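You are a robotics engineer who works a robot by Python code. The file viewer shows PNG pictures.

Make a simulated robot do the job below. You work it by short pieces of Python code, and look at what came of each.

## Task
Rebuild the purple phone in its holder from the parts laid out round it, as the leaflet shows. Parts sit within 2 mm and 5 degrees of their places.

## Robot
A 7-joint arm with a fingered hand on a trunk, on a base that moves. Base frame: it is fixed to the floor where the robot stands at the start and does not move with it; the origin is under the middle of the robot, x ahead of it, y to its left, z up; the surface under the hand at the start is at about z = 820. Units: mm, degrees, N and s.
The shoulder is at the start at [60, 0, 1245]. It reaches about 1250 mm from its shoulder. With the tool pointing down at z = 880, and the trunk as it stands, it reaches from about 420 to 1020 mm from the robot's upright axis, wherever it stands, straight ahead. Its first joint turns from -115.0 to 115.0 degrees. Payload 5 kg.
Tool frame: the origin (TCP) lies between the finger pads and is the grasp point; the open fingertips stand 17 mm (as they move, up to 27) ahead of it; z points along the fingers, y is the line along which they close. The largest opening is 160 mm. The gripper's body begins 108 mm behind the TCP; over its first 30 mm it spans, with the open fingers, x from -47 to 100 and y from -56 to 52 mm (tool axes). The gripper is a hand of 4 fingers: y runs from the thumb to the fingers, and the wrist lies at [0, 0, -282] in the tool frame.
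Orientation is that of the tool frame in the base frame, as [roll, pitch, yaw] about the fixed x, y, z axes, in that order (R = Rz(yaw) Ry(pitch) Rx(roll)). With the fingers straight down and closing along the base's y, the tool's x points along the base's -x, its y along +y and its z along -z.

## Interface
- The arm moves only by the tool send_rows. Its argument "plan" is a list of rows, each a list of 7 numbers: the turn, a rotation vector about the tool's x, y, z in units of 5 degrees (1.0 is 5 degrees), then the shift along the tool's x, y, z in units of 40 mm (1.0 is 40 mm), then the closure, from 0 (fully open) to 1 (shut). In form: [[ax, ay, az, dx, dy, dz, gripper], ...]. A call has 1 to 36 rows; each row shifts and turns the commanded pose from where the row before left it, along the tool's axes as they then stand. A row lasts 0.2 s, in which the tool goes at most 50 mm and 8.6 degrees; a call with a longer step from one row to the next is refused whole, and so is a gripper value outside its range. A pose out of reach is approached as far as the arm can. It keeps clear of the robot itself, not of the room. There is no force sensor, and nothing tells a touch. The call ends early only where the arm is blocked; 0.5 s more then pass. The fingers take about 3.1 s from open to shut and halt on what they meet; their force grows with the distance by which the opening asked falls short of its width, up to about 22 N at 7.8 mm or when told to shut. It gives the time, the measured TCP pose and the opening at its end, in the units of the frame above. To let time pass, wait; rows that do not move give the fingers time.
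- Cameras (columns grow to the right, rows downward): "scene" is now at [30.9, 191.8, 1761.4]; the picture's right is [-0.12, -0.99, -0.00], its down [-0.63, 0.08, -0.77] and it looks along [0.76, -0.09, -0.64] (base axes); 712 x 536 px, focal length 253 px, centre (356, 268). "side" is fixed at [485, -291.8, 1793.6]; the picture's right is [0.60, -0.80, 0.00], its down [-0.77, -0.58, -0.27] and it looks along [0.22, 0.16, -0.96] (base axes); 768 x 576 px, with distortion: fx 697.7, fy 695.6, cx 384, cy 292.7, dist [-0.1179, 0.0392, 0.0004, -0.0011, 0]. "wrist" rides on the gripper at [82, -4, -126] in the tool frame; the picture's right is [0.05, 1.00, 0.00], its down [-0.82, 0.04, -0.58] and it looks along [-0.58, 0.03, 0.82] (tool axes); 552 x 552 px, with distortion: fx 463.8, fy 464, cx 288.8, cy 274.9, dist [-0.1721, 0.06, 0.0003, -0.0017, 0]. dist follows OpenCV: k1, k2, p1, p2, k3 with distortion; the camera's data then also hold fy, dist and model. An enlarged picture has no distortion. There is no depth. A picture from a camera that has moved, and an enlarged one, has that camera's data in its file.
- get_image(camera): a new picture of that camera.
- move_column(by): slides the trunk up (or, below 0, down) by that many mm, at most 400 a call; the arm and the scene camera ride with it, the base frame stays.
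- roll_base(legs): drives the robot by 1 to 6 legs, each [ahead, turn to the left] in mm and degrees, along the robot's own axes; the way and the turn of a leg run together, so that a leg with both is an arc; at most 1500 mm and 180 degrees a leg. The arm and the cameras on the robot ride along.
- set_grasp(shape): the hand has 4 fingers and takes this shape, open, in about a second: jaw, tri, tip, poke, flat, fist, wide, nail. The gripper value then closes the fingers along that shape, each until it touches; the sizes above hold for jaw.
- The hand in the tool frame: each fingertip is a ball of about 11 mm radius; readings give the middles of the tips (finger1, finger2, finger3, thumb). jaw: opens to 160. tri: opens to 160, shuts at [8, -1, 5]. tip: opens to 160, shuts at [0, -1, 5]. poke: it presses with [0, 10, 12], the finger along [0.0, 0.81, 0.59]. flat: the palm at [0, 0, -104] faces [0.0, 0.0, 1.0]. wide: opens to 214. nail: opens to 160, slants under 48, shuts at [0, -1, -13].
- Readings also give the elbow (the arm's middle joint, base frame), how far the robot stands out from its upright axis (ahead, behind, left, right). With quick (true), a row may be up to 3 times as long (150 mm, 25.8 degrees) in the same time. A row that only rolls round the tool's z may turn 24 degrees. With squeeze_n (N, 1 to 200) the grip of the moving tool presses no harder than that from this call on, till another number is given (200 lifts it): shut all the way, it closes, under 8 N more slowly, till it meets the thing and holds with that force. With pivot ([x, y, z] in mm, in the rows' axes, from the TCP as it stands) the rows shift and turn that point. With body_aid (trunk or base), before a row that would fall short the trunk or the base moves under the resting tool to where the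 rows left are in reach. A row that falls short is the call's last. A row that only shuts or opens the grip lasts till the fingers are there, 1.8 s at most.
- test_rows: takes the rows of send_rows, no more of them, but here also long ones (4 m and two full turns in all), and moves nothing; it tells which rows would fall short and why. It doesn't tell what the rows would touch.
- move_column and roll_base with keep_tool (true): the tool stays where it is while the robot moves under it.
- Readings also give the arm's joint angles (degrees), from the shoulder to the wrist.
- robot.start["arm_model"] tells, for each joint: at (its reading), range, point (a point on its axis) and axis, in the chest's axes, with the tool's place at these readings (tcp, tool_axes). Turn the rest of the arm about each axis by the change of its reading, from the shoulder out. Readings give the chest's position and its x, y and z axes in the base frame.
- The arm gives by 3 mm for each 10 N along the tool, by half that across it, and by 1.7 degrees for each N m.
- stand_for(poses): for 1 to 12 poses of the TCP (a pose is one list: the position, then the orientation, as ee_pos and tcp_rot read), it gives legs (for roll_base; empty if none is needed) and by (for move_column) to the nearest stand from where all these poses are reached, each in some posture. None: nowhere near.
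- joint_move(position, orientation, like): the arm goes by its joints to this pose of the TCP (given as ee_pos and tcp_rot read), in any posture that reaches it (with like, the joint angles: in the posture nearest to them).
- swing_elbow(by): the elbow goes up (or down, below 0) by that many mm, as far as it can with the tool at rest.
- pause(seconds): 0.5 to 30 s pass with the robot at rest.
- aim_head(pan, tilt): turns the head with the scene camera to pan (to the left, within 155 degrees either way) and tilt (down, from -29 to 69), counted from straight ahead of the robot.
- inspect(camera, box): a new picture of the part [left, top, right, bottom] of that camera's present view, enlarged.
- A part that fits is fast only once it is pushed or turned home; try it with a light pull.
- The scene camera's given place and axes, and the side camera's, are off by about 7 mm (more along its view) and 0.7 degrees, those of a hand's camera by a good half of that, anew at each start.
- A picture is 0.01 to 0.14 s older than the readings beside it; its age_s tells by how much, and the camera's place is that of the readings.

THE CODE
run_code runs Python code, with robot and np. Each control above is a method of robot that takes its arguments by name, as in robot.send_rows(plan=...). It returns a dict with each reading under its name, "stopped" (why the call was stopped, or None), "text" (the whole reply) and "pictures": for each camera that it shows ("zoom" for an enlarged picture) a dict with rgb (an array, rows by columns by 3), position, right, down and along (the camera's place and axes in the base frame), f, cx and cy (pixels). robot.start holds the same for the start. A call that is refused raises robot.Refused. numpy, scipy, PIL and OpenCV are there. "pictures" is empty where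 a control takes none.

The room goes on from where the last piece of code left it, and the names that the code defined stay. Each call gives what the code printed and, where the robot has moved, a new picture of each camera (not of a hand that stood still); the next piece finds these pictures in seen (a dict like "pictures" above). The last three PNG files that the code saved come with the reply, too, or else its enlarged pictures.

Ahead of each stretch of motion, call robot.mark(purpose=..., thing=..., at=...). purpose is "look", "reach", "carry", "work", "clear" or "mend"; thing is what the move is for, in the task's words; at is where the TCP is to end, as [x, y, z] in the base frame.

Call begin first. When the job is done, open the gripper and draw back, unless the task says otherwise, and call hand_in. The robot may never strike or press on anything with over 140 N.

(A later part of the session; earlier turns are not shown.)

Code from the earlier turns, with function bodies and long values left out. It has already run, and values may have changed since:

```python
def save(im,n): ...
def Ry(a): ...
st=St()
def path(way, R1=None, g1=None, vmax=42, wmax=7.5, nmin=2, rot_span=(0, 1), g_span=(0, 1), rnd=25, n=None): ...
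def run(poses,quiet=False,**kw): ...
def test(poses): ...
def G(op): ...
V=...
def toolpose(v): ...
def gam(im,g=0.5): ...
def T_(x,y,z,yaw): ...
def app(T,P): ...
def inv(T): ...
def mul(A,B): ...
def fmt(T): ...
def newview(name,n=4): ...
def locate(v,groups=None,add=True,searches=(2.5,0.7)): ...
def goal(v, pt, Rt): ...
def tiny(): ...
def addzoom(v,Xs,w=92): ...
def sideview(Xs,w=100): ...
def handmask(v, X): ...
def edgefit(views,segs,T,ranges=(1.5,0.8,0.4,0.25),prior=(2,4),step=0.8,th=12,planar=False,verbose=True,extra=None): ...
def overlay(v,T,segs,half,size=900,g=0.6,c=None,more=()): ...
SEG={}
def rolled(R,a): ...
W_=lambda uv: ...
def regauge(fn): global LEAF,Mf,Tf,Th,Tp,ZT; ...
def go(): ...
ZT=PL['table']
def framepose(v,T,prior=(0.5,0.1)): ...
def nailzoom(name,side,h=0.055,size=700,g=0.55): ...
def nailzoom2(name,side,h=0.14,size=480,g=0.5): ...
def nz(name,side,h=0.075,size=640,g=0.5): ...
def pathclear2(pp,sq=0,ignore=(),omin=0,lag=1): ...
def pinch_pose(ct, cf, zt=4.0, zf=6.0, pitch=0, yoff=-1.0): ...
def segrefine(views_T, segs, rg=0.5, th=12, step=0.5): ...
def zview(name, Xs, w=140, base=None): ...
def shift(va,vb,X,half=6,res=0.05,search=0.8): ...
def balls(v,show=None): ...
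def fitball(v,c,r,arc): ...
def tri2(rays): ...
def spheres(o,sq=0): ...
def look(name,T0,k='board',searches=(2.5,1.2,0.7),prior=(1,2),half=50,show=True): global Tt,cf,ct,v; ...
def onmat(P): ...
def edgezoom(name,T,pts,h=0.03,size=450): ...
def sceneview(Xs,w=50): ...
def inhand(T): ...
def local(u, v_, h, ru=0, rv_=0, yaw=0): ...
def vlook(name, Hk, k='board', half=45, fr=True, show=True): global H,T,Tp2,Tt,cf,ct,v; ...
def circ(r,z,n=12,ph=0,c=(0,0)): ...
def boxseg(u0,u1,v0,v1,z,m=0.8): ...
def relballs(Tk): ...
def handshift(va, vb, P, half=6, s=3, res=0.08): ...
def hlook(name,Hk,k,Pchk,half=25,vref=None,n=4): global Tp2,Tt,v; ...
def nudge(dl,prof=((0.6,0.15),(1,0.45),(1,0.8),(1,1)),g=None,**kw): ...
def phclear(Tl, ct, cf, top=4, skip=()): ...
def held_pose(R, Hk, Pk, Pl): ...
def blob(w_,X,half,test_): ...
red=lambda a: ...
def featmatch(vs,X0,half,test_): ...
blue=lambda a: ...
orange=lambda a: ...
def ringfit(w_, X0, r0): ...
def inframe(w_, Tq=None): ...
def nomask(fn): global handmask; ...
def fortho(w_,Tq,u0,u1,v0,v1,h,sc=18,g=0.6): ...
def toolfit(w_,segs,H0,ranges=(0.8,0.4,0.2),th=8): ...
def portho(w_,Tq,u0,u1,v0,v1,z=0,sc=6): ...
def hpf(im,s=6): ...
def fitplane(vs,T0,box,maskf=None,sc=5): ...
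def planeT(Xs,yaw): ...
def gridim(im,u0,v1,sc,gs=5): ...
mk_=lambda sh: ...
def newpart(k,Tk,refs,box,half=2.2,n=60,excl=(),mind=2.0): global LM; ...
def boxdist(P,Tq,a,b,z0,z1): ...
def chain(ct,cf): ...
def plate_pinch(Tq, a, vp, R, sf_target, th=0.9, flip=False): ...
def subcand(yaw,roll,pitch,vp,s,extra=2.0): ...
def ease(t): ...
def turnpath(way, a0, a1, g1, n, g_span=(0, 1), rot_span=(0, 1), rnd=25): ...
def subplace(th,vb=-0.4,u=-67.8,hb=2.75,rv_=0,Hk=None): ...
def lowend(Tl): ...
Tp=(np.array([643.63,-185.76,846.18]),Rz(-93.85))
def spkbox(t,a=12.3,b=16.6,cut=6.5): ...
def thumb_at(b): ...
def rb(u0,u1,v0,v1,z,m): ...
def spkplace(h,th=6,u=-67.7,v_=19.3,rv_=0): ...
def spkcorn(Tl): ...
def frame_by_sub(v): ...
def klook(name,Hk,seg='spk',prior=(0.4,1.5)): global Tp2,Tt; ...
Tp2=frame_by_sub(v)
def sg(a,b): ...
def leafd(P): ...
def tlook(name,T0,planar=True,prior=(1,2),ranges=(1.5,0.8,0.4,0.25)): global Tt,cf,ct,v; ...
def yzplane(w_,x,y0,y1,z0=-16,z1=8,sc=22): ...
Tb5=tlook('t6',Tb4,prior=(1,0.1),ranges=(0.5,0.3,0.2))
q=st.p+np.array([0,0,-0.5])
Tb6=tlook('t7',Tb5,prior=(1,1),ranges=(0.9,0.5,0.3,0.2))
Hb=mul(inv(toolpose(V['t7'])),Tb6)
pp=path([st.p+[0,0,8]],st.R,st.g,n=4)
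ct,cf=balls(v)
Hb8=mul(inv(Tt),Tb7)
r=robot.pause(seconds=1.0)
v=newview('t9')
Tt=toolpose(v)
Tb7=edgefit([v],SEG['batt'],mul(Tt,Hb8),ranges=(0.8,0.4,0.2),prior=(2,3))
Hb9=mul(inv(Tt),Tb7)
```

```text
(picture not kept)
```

```python
Hb=Hb9
def battplace(hlow,th=7.0,ub=33.2,v_=0):
    Rl=Ry(th); pl=np.array([ub,v_,hlow])-Rl@np.array([41,0,-4.8]); Tl=(pl,Rl); return Tl,mul(Tl,inv(Hb))
def battc(Tl): return np.round([app(Tl,c) for c in([41,-29.75,-4.8],[41,29.75,-4.8],[-44.3,-27,-4.2],[-41,29.75,-4.8])],2).tolist()
Tl,Ttl=battplace(2.8); print(fmt(Tl),battc(Tl),phclear(Ttl,np.array([0,-38.05,-11.7]),np.array([0,35,-8.75])))
Tl,Ttl=battplace(10.5); Tw=mul(Tp,Ttl); pc,Rc=goal(V['t5'],Tw[0],Tw[1]); print(np.round(pc,1))
p0=st.p.copy()
pp=path([p0+[-3,0,38],[pc[0]+18,pc[1]+7,p0[2]+40],pc],Rc,st.g,n=20,rot_span=(0.15,0.88),rnd=16)
pathclear2(pp,sq=4.5,ignore=('batt',))
print([np.round(q[0],0).tolist() for q in pp])
lo=[]
for q,Rq,_ in pp:
    Tq=mul((q,Rq),Hb); P=np.array([app(Tq,[a,b,-4.8]) for a in(-44.3,41) for b in(-30,30)]); lo.append((round(P[:,2].min()-ZT,1),round(min(leafd(x) for x in P),1)))
print(lo); print(test(pp)['text'][:40])
```

```text
[-6.91  0.   12.56] rpy [0. 7. 0.] [[33.2, -29.75, 2.8], [33.2, 29.75, 2.8], [-51.39, -27.0, 13.79], [-48.19, 29.75, 12.79]] [(0.34, 'f', 'rim-v'), (1.1, 't', 'rim+v'), (7.1, 'f', 'floor'), (7.91, 't', 'floor')]
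[ 643.4 -179.7  864.9]
path min [((9.0, 'spare', 'table'), 0), ((10.1, 'ttip', 'frame'), 19), ((11.1, 'ttip', 'frame'), 18), ((12.5, 'spare', 'frame'), 9)] rows 20
[[823.0, -108.0, 841.0], [823.0, -108.0, 846.0], [822.0, -108.0, 854.0], [822.0, -108.0, 863.0], [817.0, -109.0, 874.0], [805.0, -114.0, 878.0], [791.0, -120.0, 878.0], [777.0, -126.0, 878.0], [761.0, -132.0, 879.0], [745.0, -138.0, 879.0], [730.0, -145.0, 879.0], [714.0, -151.0, 879.0], [699.0, -157.0, 879.0], [685.0, -163.0, 879.0], [673.0, -168.0, 880.0], [662.0, -172.0, 878.0], [654.0, -176.0, 873.0], [648.0, -178.0, 869.0], [645.0, -179.0, 866.0], [643.0, -180.0, 865.0]]
[(np.float64(16.3), 9.2), (np.float64(21.0), 11.9), (np.float64(28.5), 16.2), (np.float64(38.3), 22.0), (np.float64(48.7), 31.5), (np.float64(52.6), 44.0), (np.float64(52.5), 56.6), (np.float64(52.4), 70.4), (np.float64(52.2), 85.1), (np.float64(51.8), 100.5), (np.float64(51.4), 116.2), (np.float64(51.1), 131.9), (np.float64(50.8), 147.0), (np.float64(50.6), 161.3), (np.float64(50.3), 173.5), (np.float64(48.3), 180.1), (np.float64(43.8), 183.9), (np.float64(39.2), 186.0), (np.float64(36.3), 187.5), (np.float64(35.3), 188.0)]
every row is in reach
fingertips at the last pose, as now bent (base frame): [[538.0, -203.0, 862.0], [608.0, -179.0, 876.0], [542.0, -143.0, 870.0], [681.0, -184.0, 877.0]]
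every row is in reach
fingertips at the
at 298 s; pictures: scene, wrist, side
```

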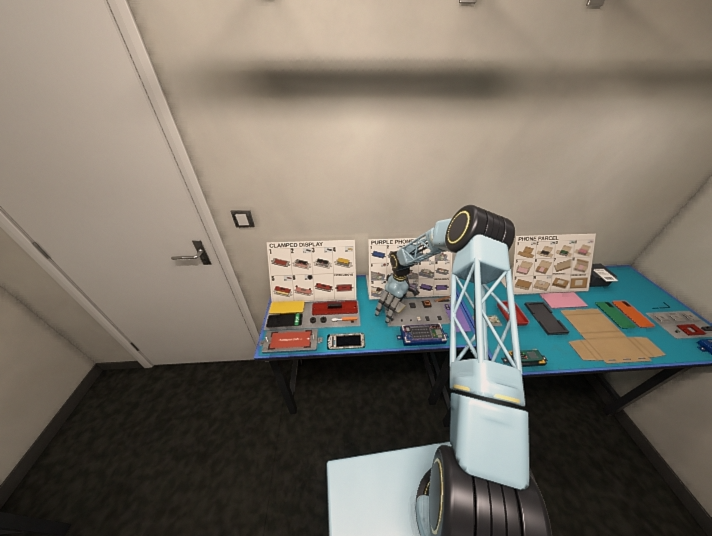

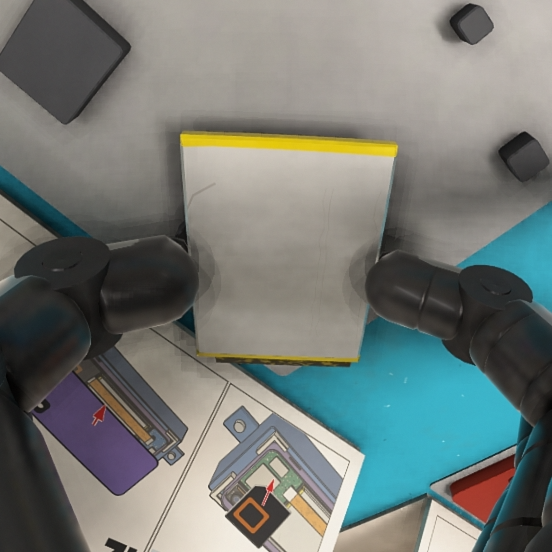

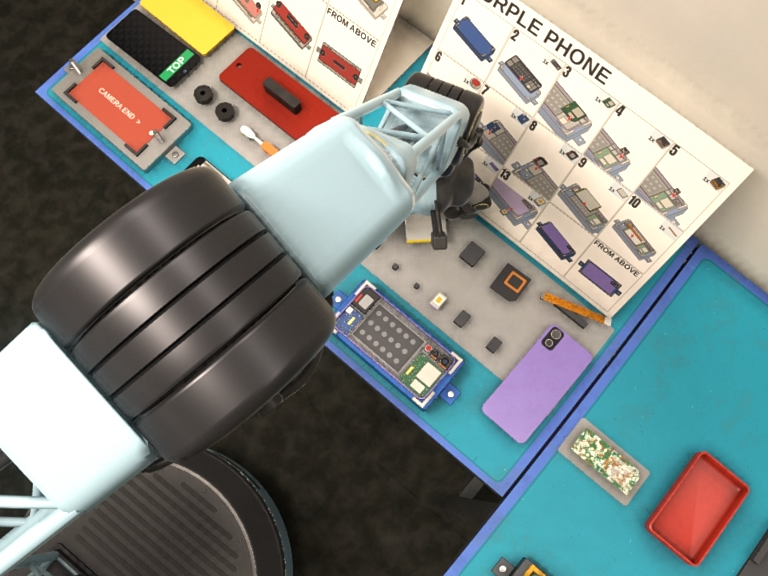

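```python
r=run(pp,quiet=True)
print(st.last['ee_pos'],st.last['tcp_rot'],st.last['opening'],st.last['fingertips'],st.last['joint angles'])
BOARDL=None
def blook(name):
    global v,Tt,Tp2,Hb,ct,cf
    v=newview(name); locate(v,add=False); Tt=toolpose(v)
    Tq=edgefit([v],SEG['batt'],mul(Tt,Hb),ranges=(0.8,0.4,0.2),prior=(2,3)); print('H',fmt(mul(inv(Tt),Tq)))
    Tp2=framepose(v,Tp); print('frame',fmt(Tp2))
    a=mul(inv(Tp2),Tq); b=mul(inv(Tp),Tq); print('seen',fmt(a),battc(a)); print('stored',fmt(b),battc(b))
    return Tq
Tq=blook('t10')
save(gridim(gam(portho(v,Tp2,-62,62,-42,42,6.9,sc=11),0.7),-62,42,11,5),'a.png')
```

```text
[643.8, -178.5, 865.4] [179.8, 7.2, -94.0] 50.3 [[30.2, 103.2, 0.2], [0.6, 34.9, -9.5], [-29.9, 102.6, 0.4], [-0.2, -38.2, -11.6]] [49.0, 55.1, 37.3, 109.1, -45.3, 33.8, -160.1]
  n=47 good=34 med=0.094 sd [0.05 0.02 0.07 0.01 0.01 0.01]
  t10 tool [ 643.06 -179.48  866.2 ] | -meas [-0.74 -0.98  0.8 ] [-0.11  0.05  0.  ] | -cmd [-0.39  0.19  1.34] [ 0.02  0.09 -0.18]
  edgefit n [449] inl [380] sd [0.01 0.02 0.03 0.03 0.06 0.02]
H [-0.65 -0.5  -0.45] rpy [-179.85    0.03    0.  ]
too few 0
frame [ 643.63 -185.76  846.18] rpy [  0.     0.   -93.85]
seen [-6.81 -0.49 20.54] rpy [-0.09  7.05 -0.15] [[33.21, -30.36, 10.79], [33.36, 29.14, 10.7], [-51.36, -27.38, 21.85], [-48.02, 29.36, 20.77]]
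stored [-6.81 -0.49 20.54] rpy [-0.09  7.05 -0.15] [[33.21, -30.36, 10.79], [33.36, 29.14, 10.7], [-51.36, -27.38, 21.85], [-48.02, 29.36, 20.77]]
at 302 s; pictures: scene, wrist, side, a.png
```

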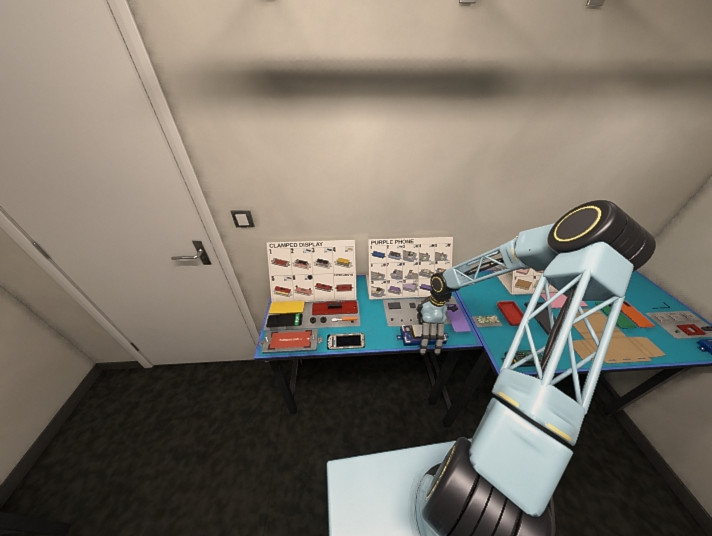

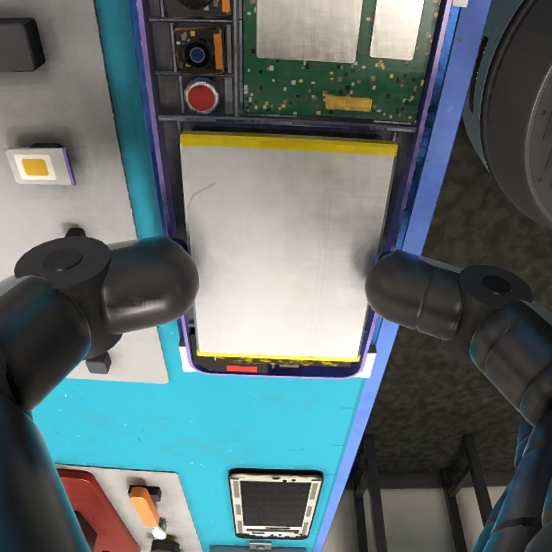

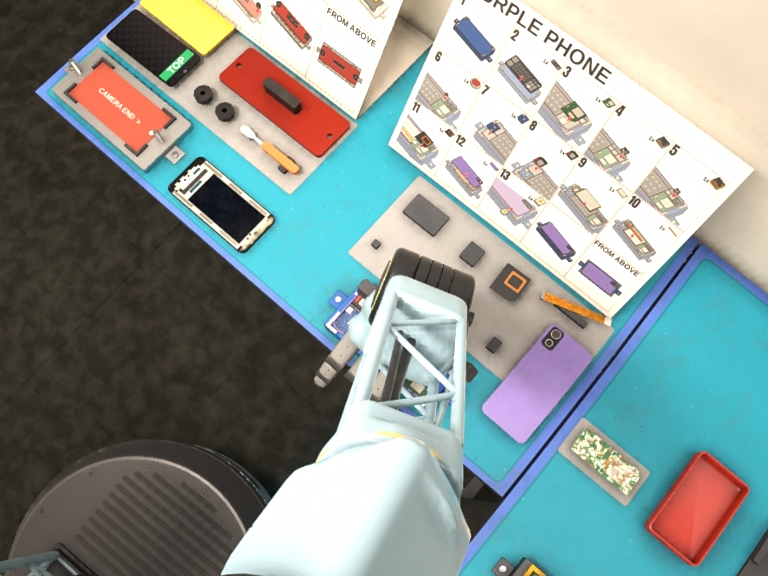

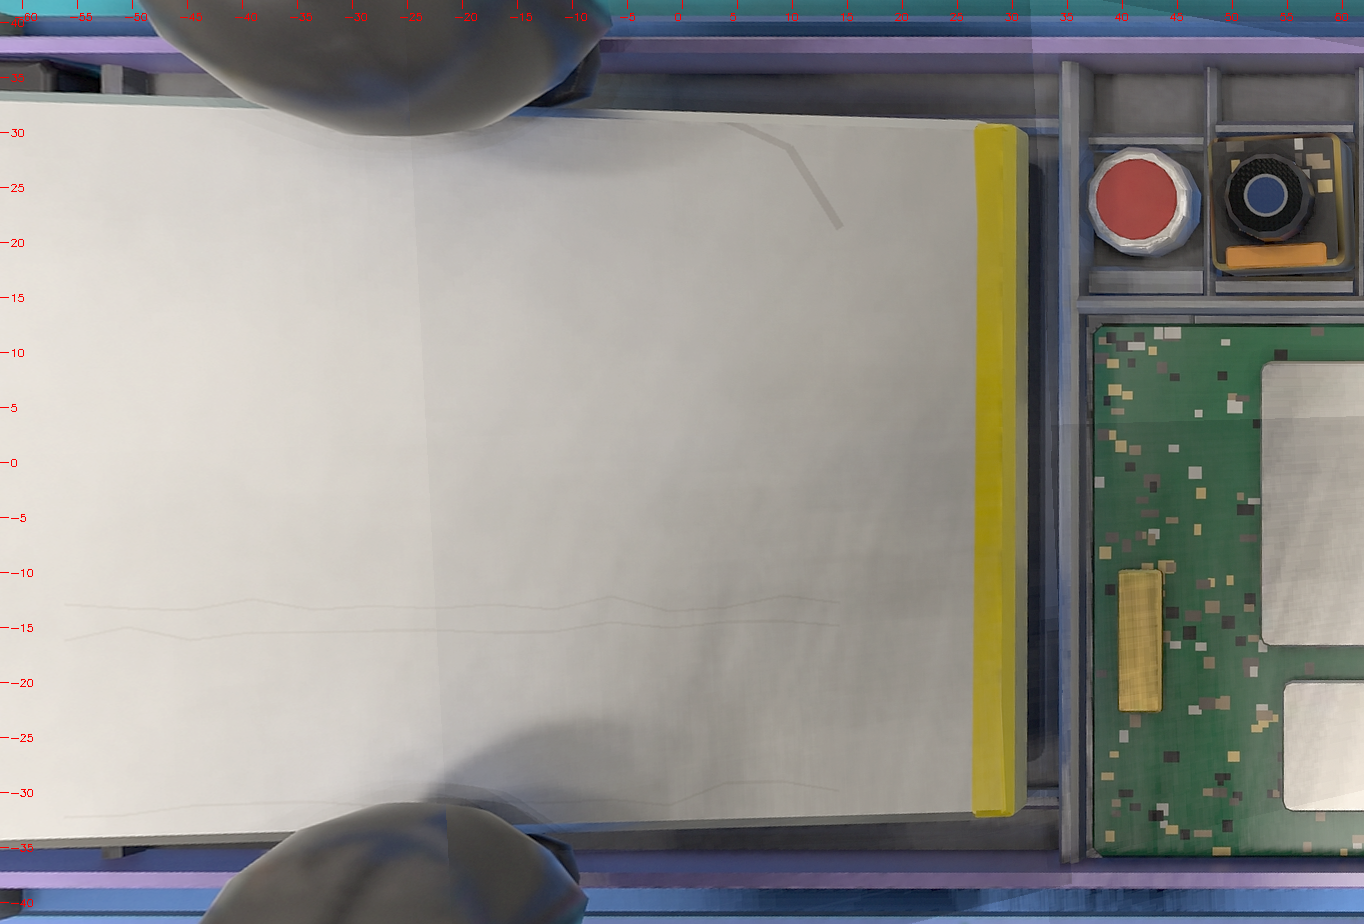

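```python
nudge([0.1,0.5,-5.0],quiet=True)
Tq=blook('t11')
save(gridim(gam(portho(v,Tp2,-62,62,-42,42,6.9,sc=11),0.7),-62,42,11,5),'a.png')
```

```text
n=44 good=28 med=0.084 sd [0.05 0.03 0.07 0.01 0.01 0.01]
  t11 tool [ 644.27 -179.86  860.93] | -meas [0.27 0.44 0.43] [-0.08  0.1  -0.01] | -cmd [ 0.33 -0.05  1.07] [ 0.05  0.14 -0.2 ]
  edgefit n [446] inl [379] sd [0.01 0.03 0.03 0.03 0.06 0.02]
H [-0.65 -0.5  -0.45] rpy [-179.86    0.04   -0.  ]
too few 0
frame [ 643.63 -185.76  846.18] rpy [  0.     0.   -93.85]
seen [-6.52  0.74 15.28] rpy [-0.15  7.07 -0.17] [[33.5, -29.14, 5.54], [33.66, 30.36, 5.39], [-51.07, -26.14, 16.63], [-47.72, 30.6, 15.48]]
stored [-6.52  0.74 15.28] rpy [-0.15  7.07 -0.17] [[33.5, -29.14, 5.54], [33.66, 30.36, 5.39], [-51.07, -26.14, 16.63], [-47.72, 30.6, 15.48]]
at 303 s; pictures: scene, wrist, side, a.png
```

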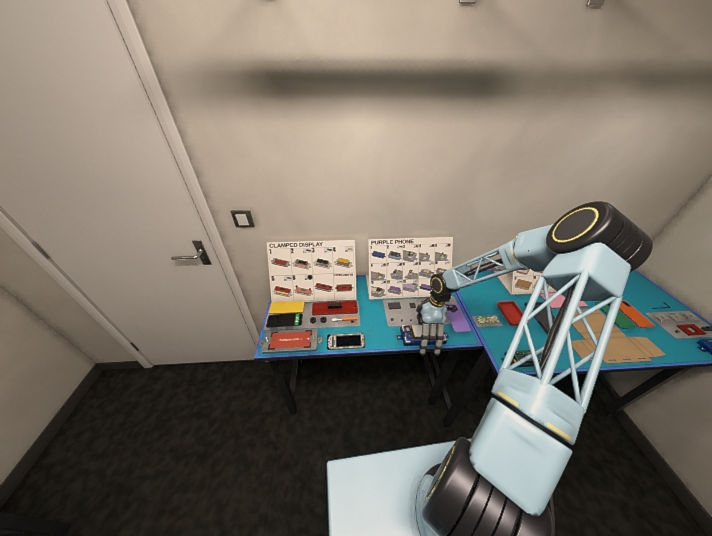

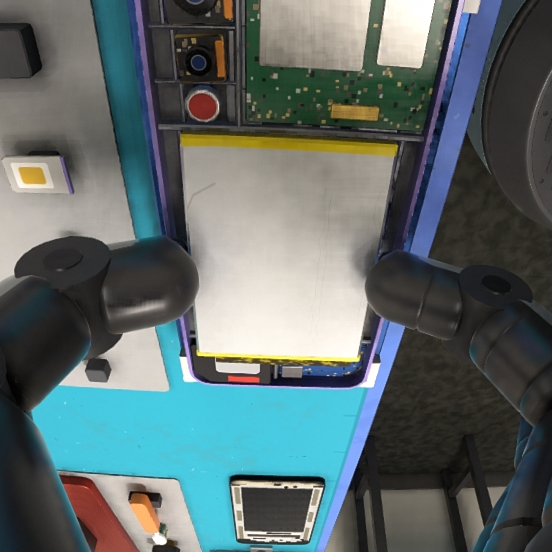

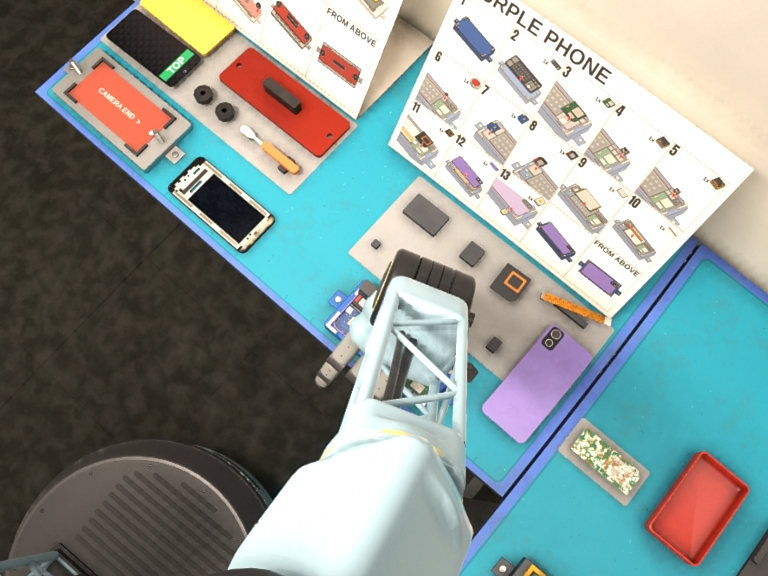

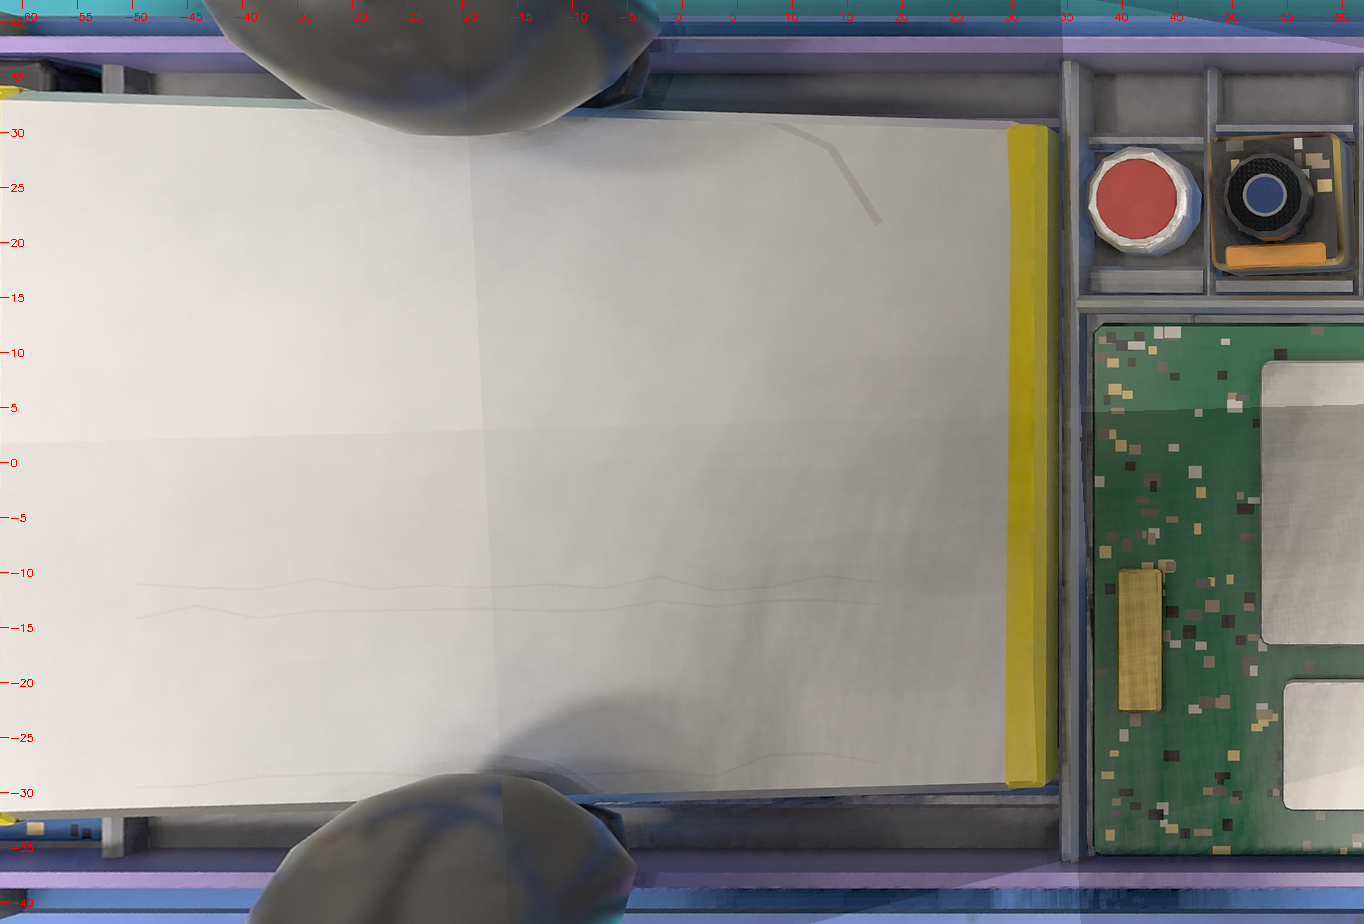

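```python
nudge([-0.25,-0.75,-2.6],prof=((0.8,0.1),(1,0.4),(1,0.8),(1,1)),quiet=True)
Tq=blook('t12')
save(gridim(gam(portho(v,Tp2,-62,62,-42,42,6.9,sc=11),0.7),-62,42,11,5),'a.png')
```

```text
n=43 good=28 med=0.071 sd [0.05 0.03 0.07 0.01 0.01 0.01]
  t12 tool [ 642.2  -178.87  858.38] | -meas [ 0.2  -0.37  0.38] [-0.1   0.09  0.02] | -cmd [-1.01  0.63  1.12] [ 0.04  0.13 -0.16]
  edgefit n [450] inl [394] sd [0.01 0.02 0.03 0.03 0.07 0.02]
H [-0.64 -0.54 -0.43] rpy [179.85   0.58  -0.02]
too few 0
frame [ 643.63 -185.76  846.18] rpy [  0.     0.   -93.85]
seen [-7.35 -1.34 12.7 ] rpy [-0.43  6.52 -0.12] [[32.8, -31.21, 3.5], [32.87, 28.28, 3.06], [-51.88, -28.28, 13.76], [-48.59, 28.46, 12.37]]
stored [-7.35 -1.34 12.7 ] rpy [-0.43  6.52 -0.12] [[32.8, -31.21, 3.5], [32.87, 28.28, 3.06], [-51.88, -28.28, 13.76], [-48.59, 28.46, 12.37]]
at 304 s; pictures: scene, wrist, side, a.png
```

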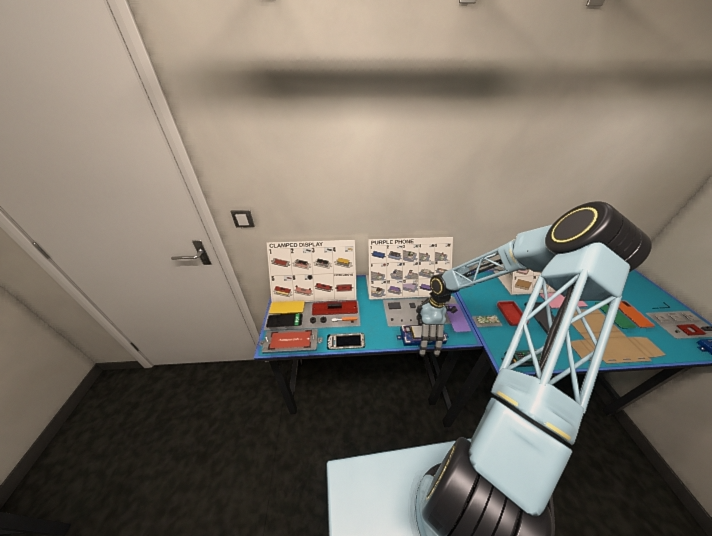

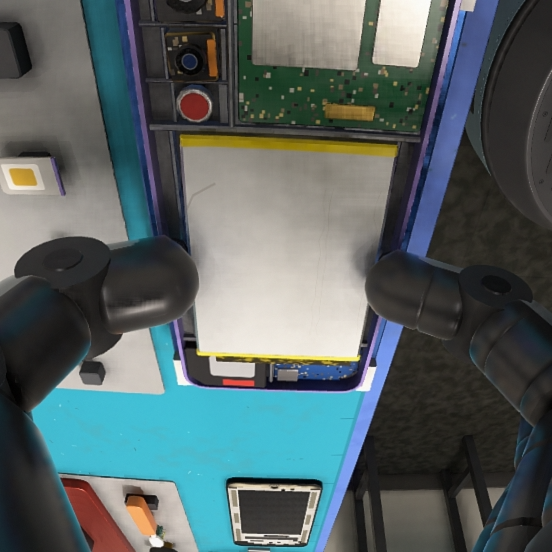

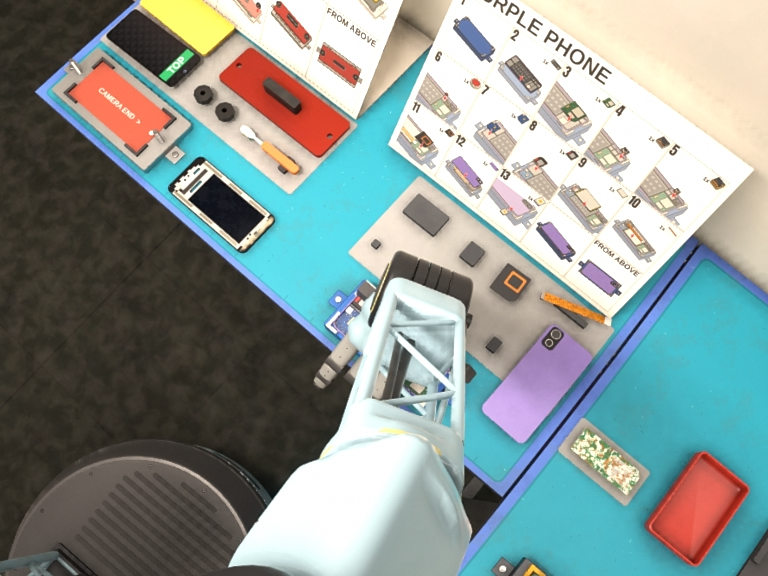

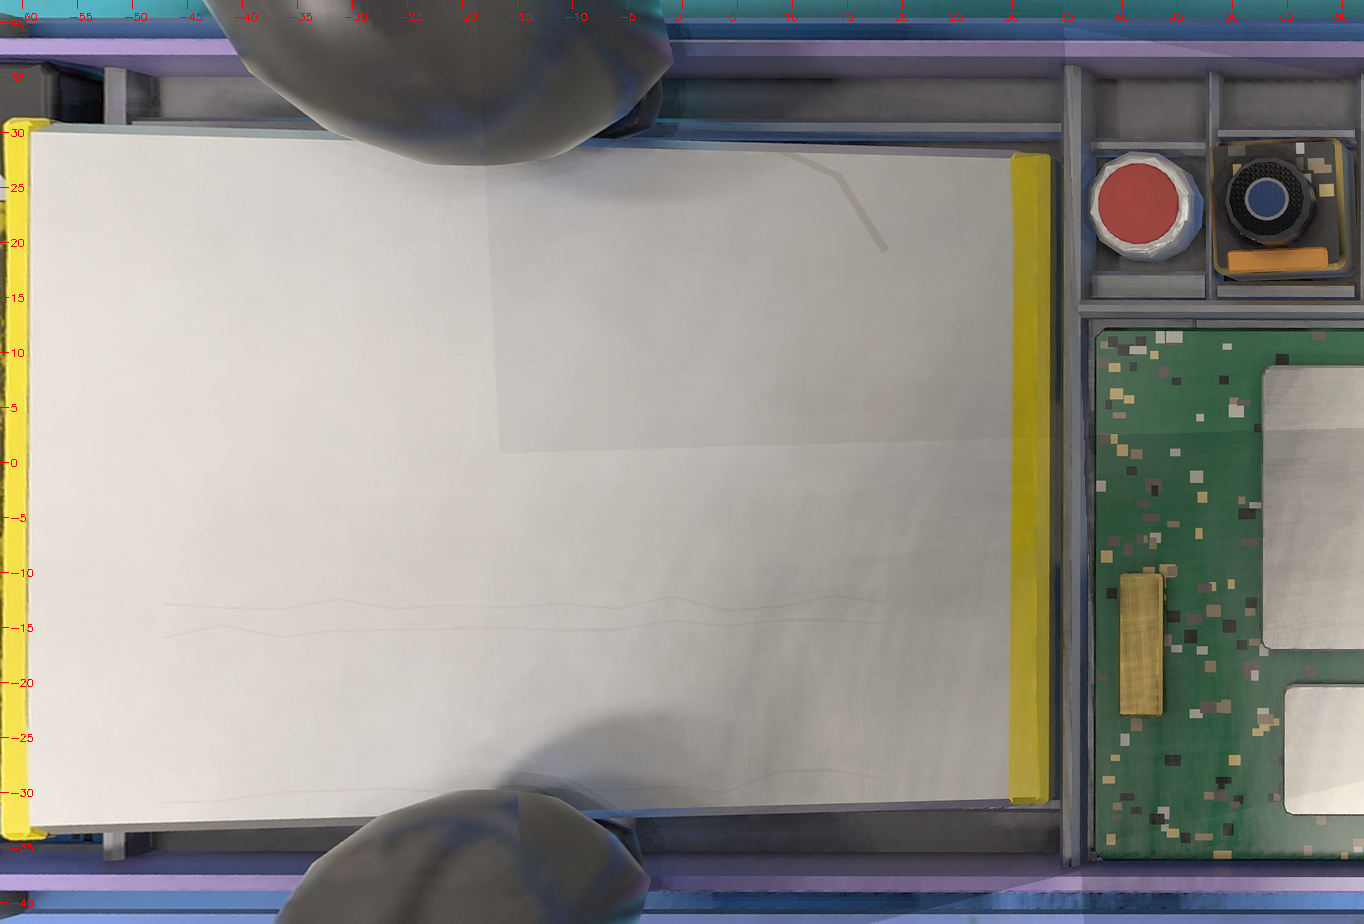

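```python
Hb=mul(inv(toolpose(V['t12'])),Tq)
nudge([0.25,0.45,-0.1],prof=((1,1),(1,1)),quiet=True)
Tq=blook('t13')
save(gridim(gam(portho(v,Tp2,-62,62,-42,42,6.9,sc=11),0.7),-62,42,11,5),'a.png')
```

```text
n=45 good=29 med=0.068 sd [0.04 0.02 0.06 0.01 0.01 0.01]
  t13 tool [ 643.45 -180.05  857.8 ] | -meas [-0.05 -0.85  0.5 ] [-0.1   0.08 -0.  ] | -cmd [-0.19 -0.26  0.64] [ 0.04  0.12 -0.18]
  edgefit n [447] inl [379] sd [0.01 0.03 0.03 0.03 0.07 0.02]
H [-0.66 -0.49 -0.43] rpy [-179.88    0.27   -0.01]
too few 0
frame [ 643.63 -185.76  846.18] rpy [  0.     0.   -93.85]
seen [-6.28 -0.07 12.13] rpy [-0.15  6.83 -0.15] [[33.78, -29.94, 2.56], [33.92, 29.56, 2.41], [-50.83, -26.96, 13.3], [-47.49, 29.78, 12.16]]
stored [-6.28 -0.07 12.13] rpy [-0.15  6.83 -0.15] [[33.78, -29.94, 2.56], [33.92, 29.56, 2.41], [-50.83, -26.96, 13.3], [-47.49, 29.78, 12.16]]
at 305 s; pictures: scene, wrist, side, a.png
```

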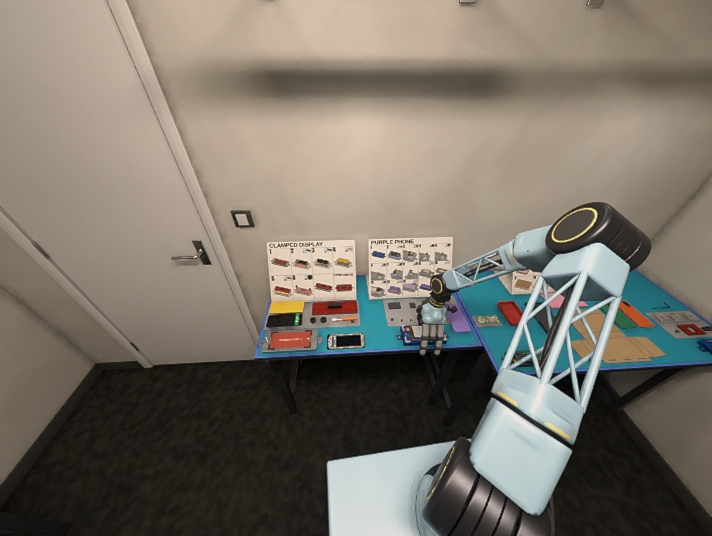

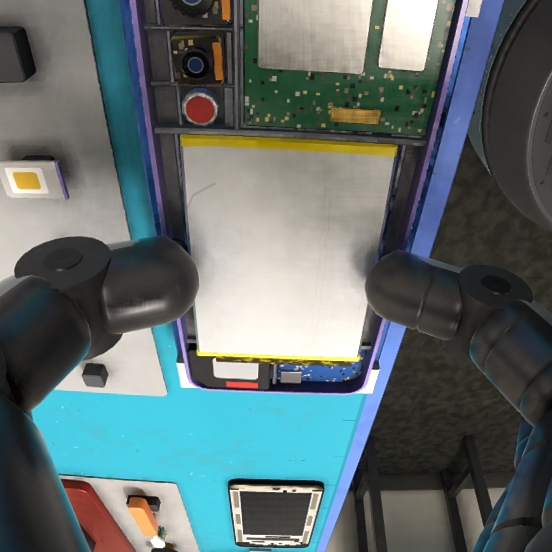

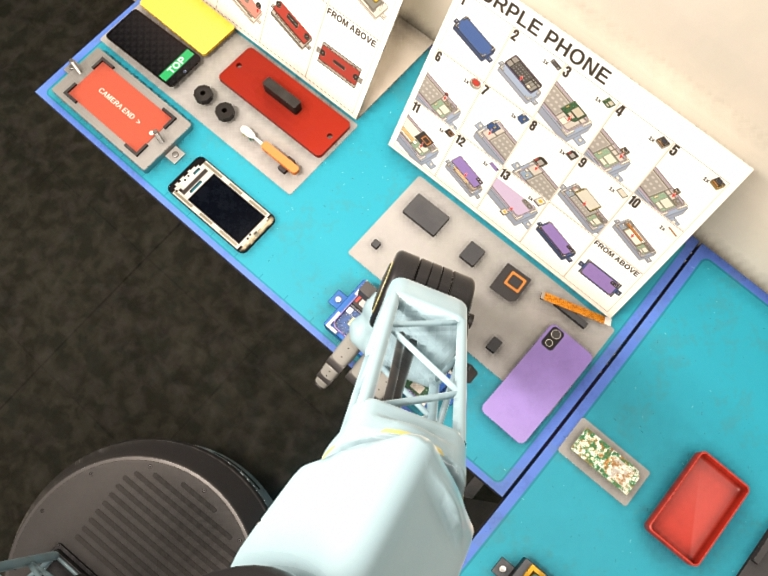

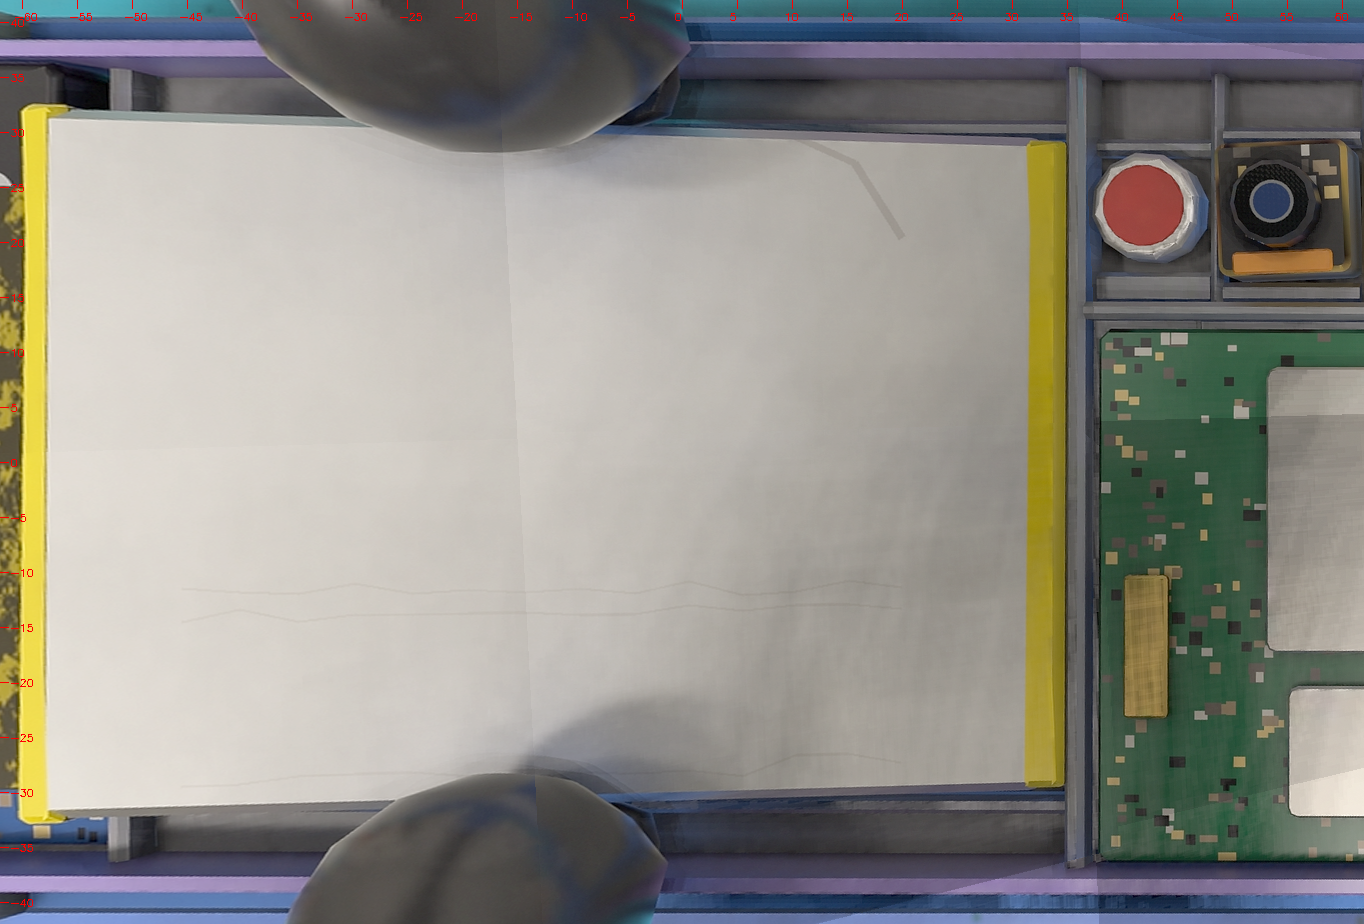

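```python
robot.mark(purpose='clear',thing='battery',at=[float(x) for x in np.round(st.p+[0,0,2],1)])
p0=st.p.copy()
r=run([(p0,st.R,G(52)),(p0+[0,0,1.0],st.R,G(52)),(p0+[0,0,2.0],st.R,G(52)),(p0+[0,0,2.0],st.R,G(52))],quiet=True)
print(st.last['ee_pos'],st.last['opening'],st.last['fingertips'])
v=newview('t14'); locate(v,add=False)
Tq=edgefit([v],SEG['batt'],mul(Tp,local(-7.2,-0.2,7.5)),ranges=(1.5,0.8,0.4,0.2),prior=(2,3)); print(fmt(mul(inv(Tp),Tq)))
save(gridim(gam(portho(v,Tp,-85,62,-42,42,7.2,sc=11),0.7),-85,42,11,5),'a.png')
```

```text
[643.6, -179.2, 858.8] 51.6 [[30.1, 120.9, -10.3], [0.6, 35.6, -9.3], [-29.9, 120.8, -10.6], [0.5, -38.7, -11.2]]
  n=46 good=28 med=0.069 sd [0.05 0.02 0.07 0.01 0.01 0.01]
  t14 tool [ 643.43 -180.1   860.23] | -meas [-0.17 -0.9   1.43] [-0.1   0.06  0.  ] | -cmd [-0.21 -0.31  1.07] [ 0.03  0.1  -0.18]
  edgefit n [491] inl [444] sd [0.01 0.02 0.02 0.03 0.06 0.02]
[-6.98  0.04  6.98] rpy [-0.09 -0.01 -0.18]
at 306 s; pictures: scene, wrist, side, a.png
```

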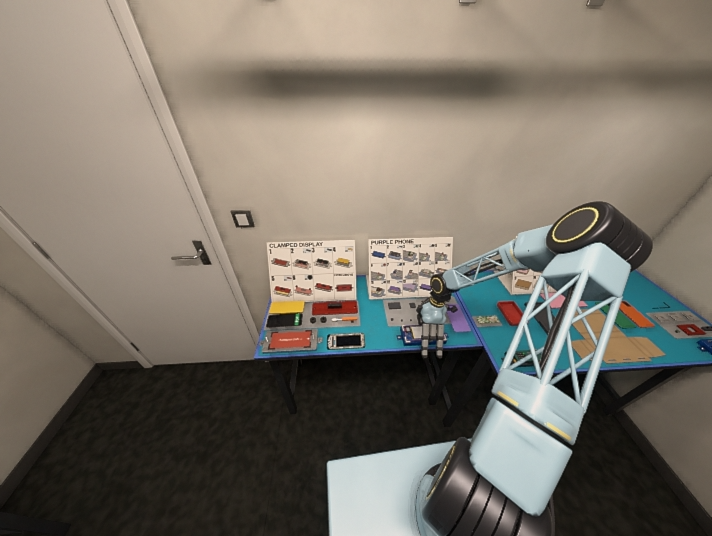

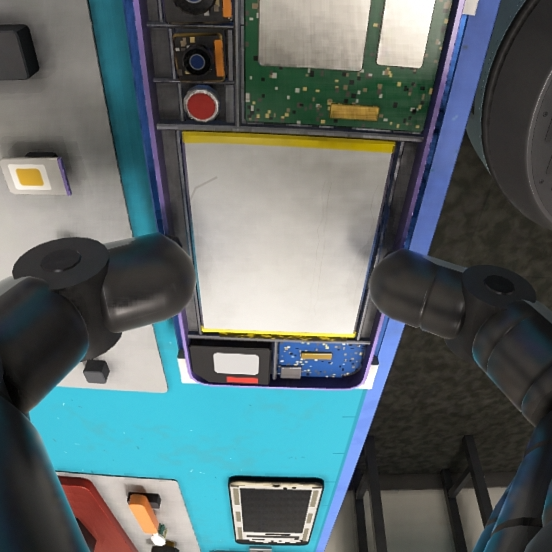

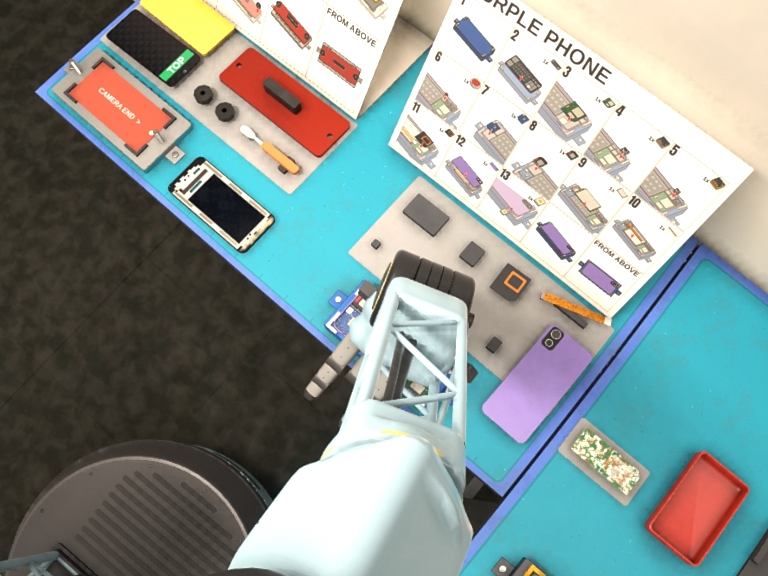

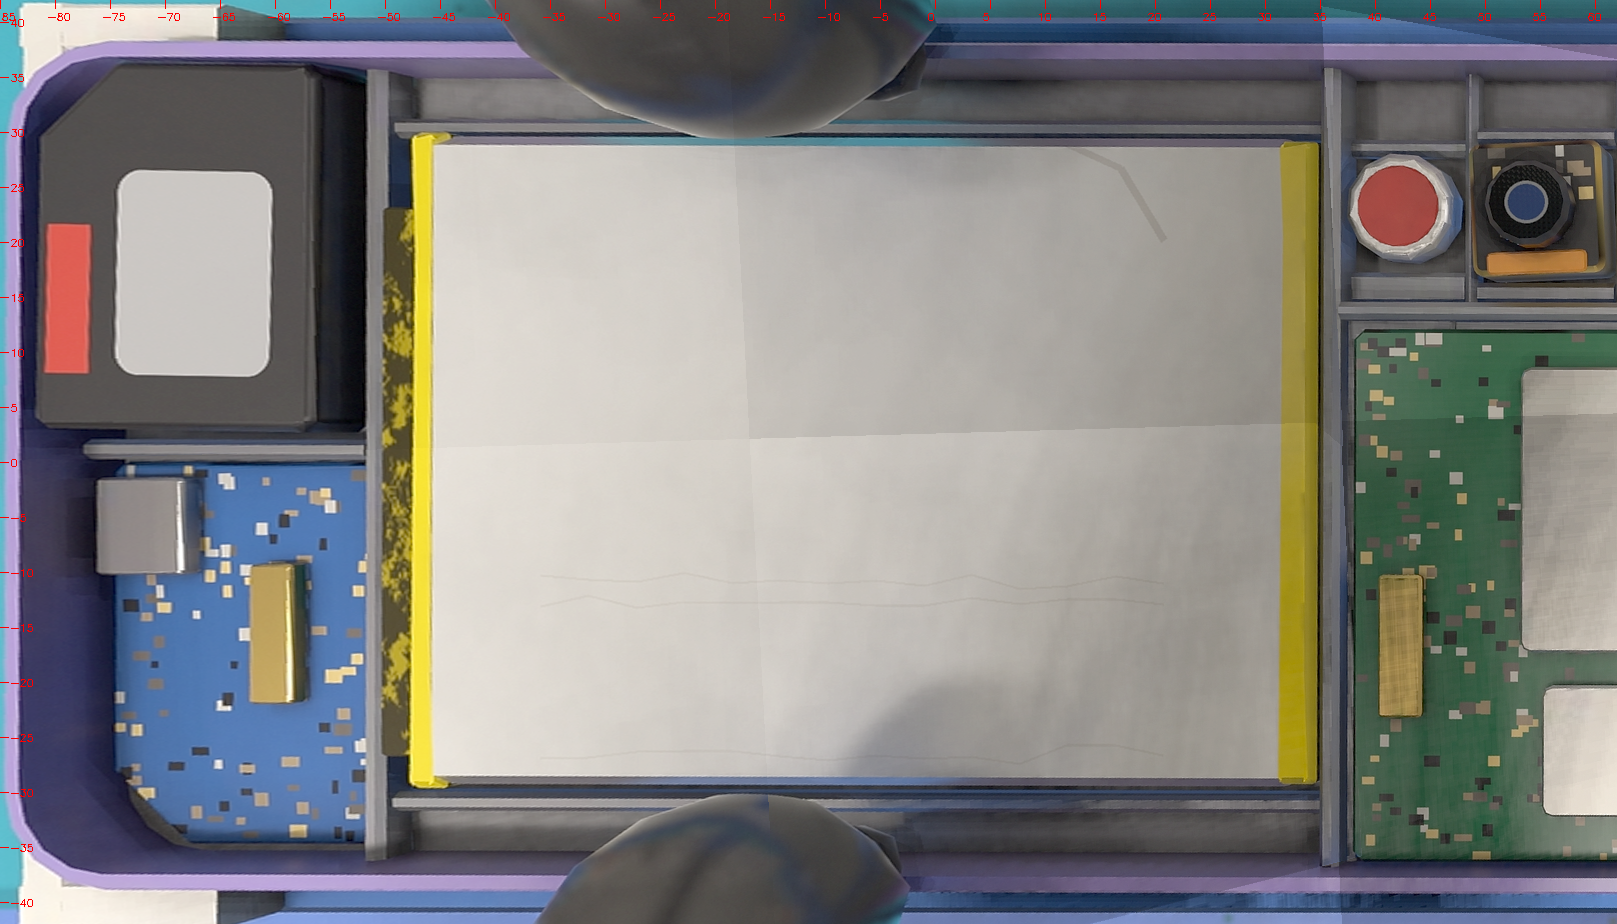

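```python
Tp=mul(Tp,T_(0.6,-0.38,0,-0.06)); print(fmt(Tp))
vs=sideview([np.array([830,-320,830.]),np.array([843,-362,828.]),np.array([855,-402,825.])],w=48); V['fx0']=vs
vw=sideview([np.array([835,-350,828.])],w=150)
vs.info={'zs':vs.zs} if hasattr(vs,'zs') else None
Tw0=(np.array([0,0,ZT+8]),np.eye(3))
a=gridim(gam(portho(vs,Tw0,805,885,-430,-295,0,sc=8),0.8),805,-295,8,10)
b=gridim(gam(portho(vw,Tw0,760,900,-440,-240,0,sc=5.4),0.8),760,-240,5.4,10)
save(np.hstack([a,b]),'a.png')
z1=robot.inspect(camera='side',box=[600,208,670,278])['pictures']['zoom']['rgb']; z2=robot.inspect(camera='side',box=[385,108,455,178])['pictures']['zoom']['rgb']
save(np.hstack([z1,z2]),'b.png')
```

```text
[ 643.21 -186.33  846.18] rpy [  0.     0.   -93.91]
at 306 s; pictures: a.png, b.png
```

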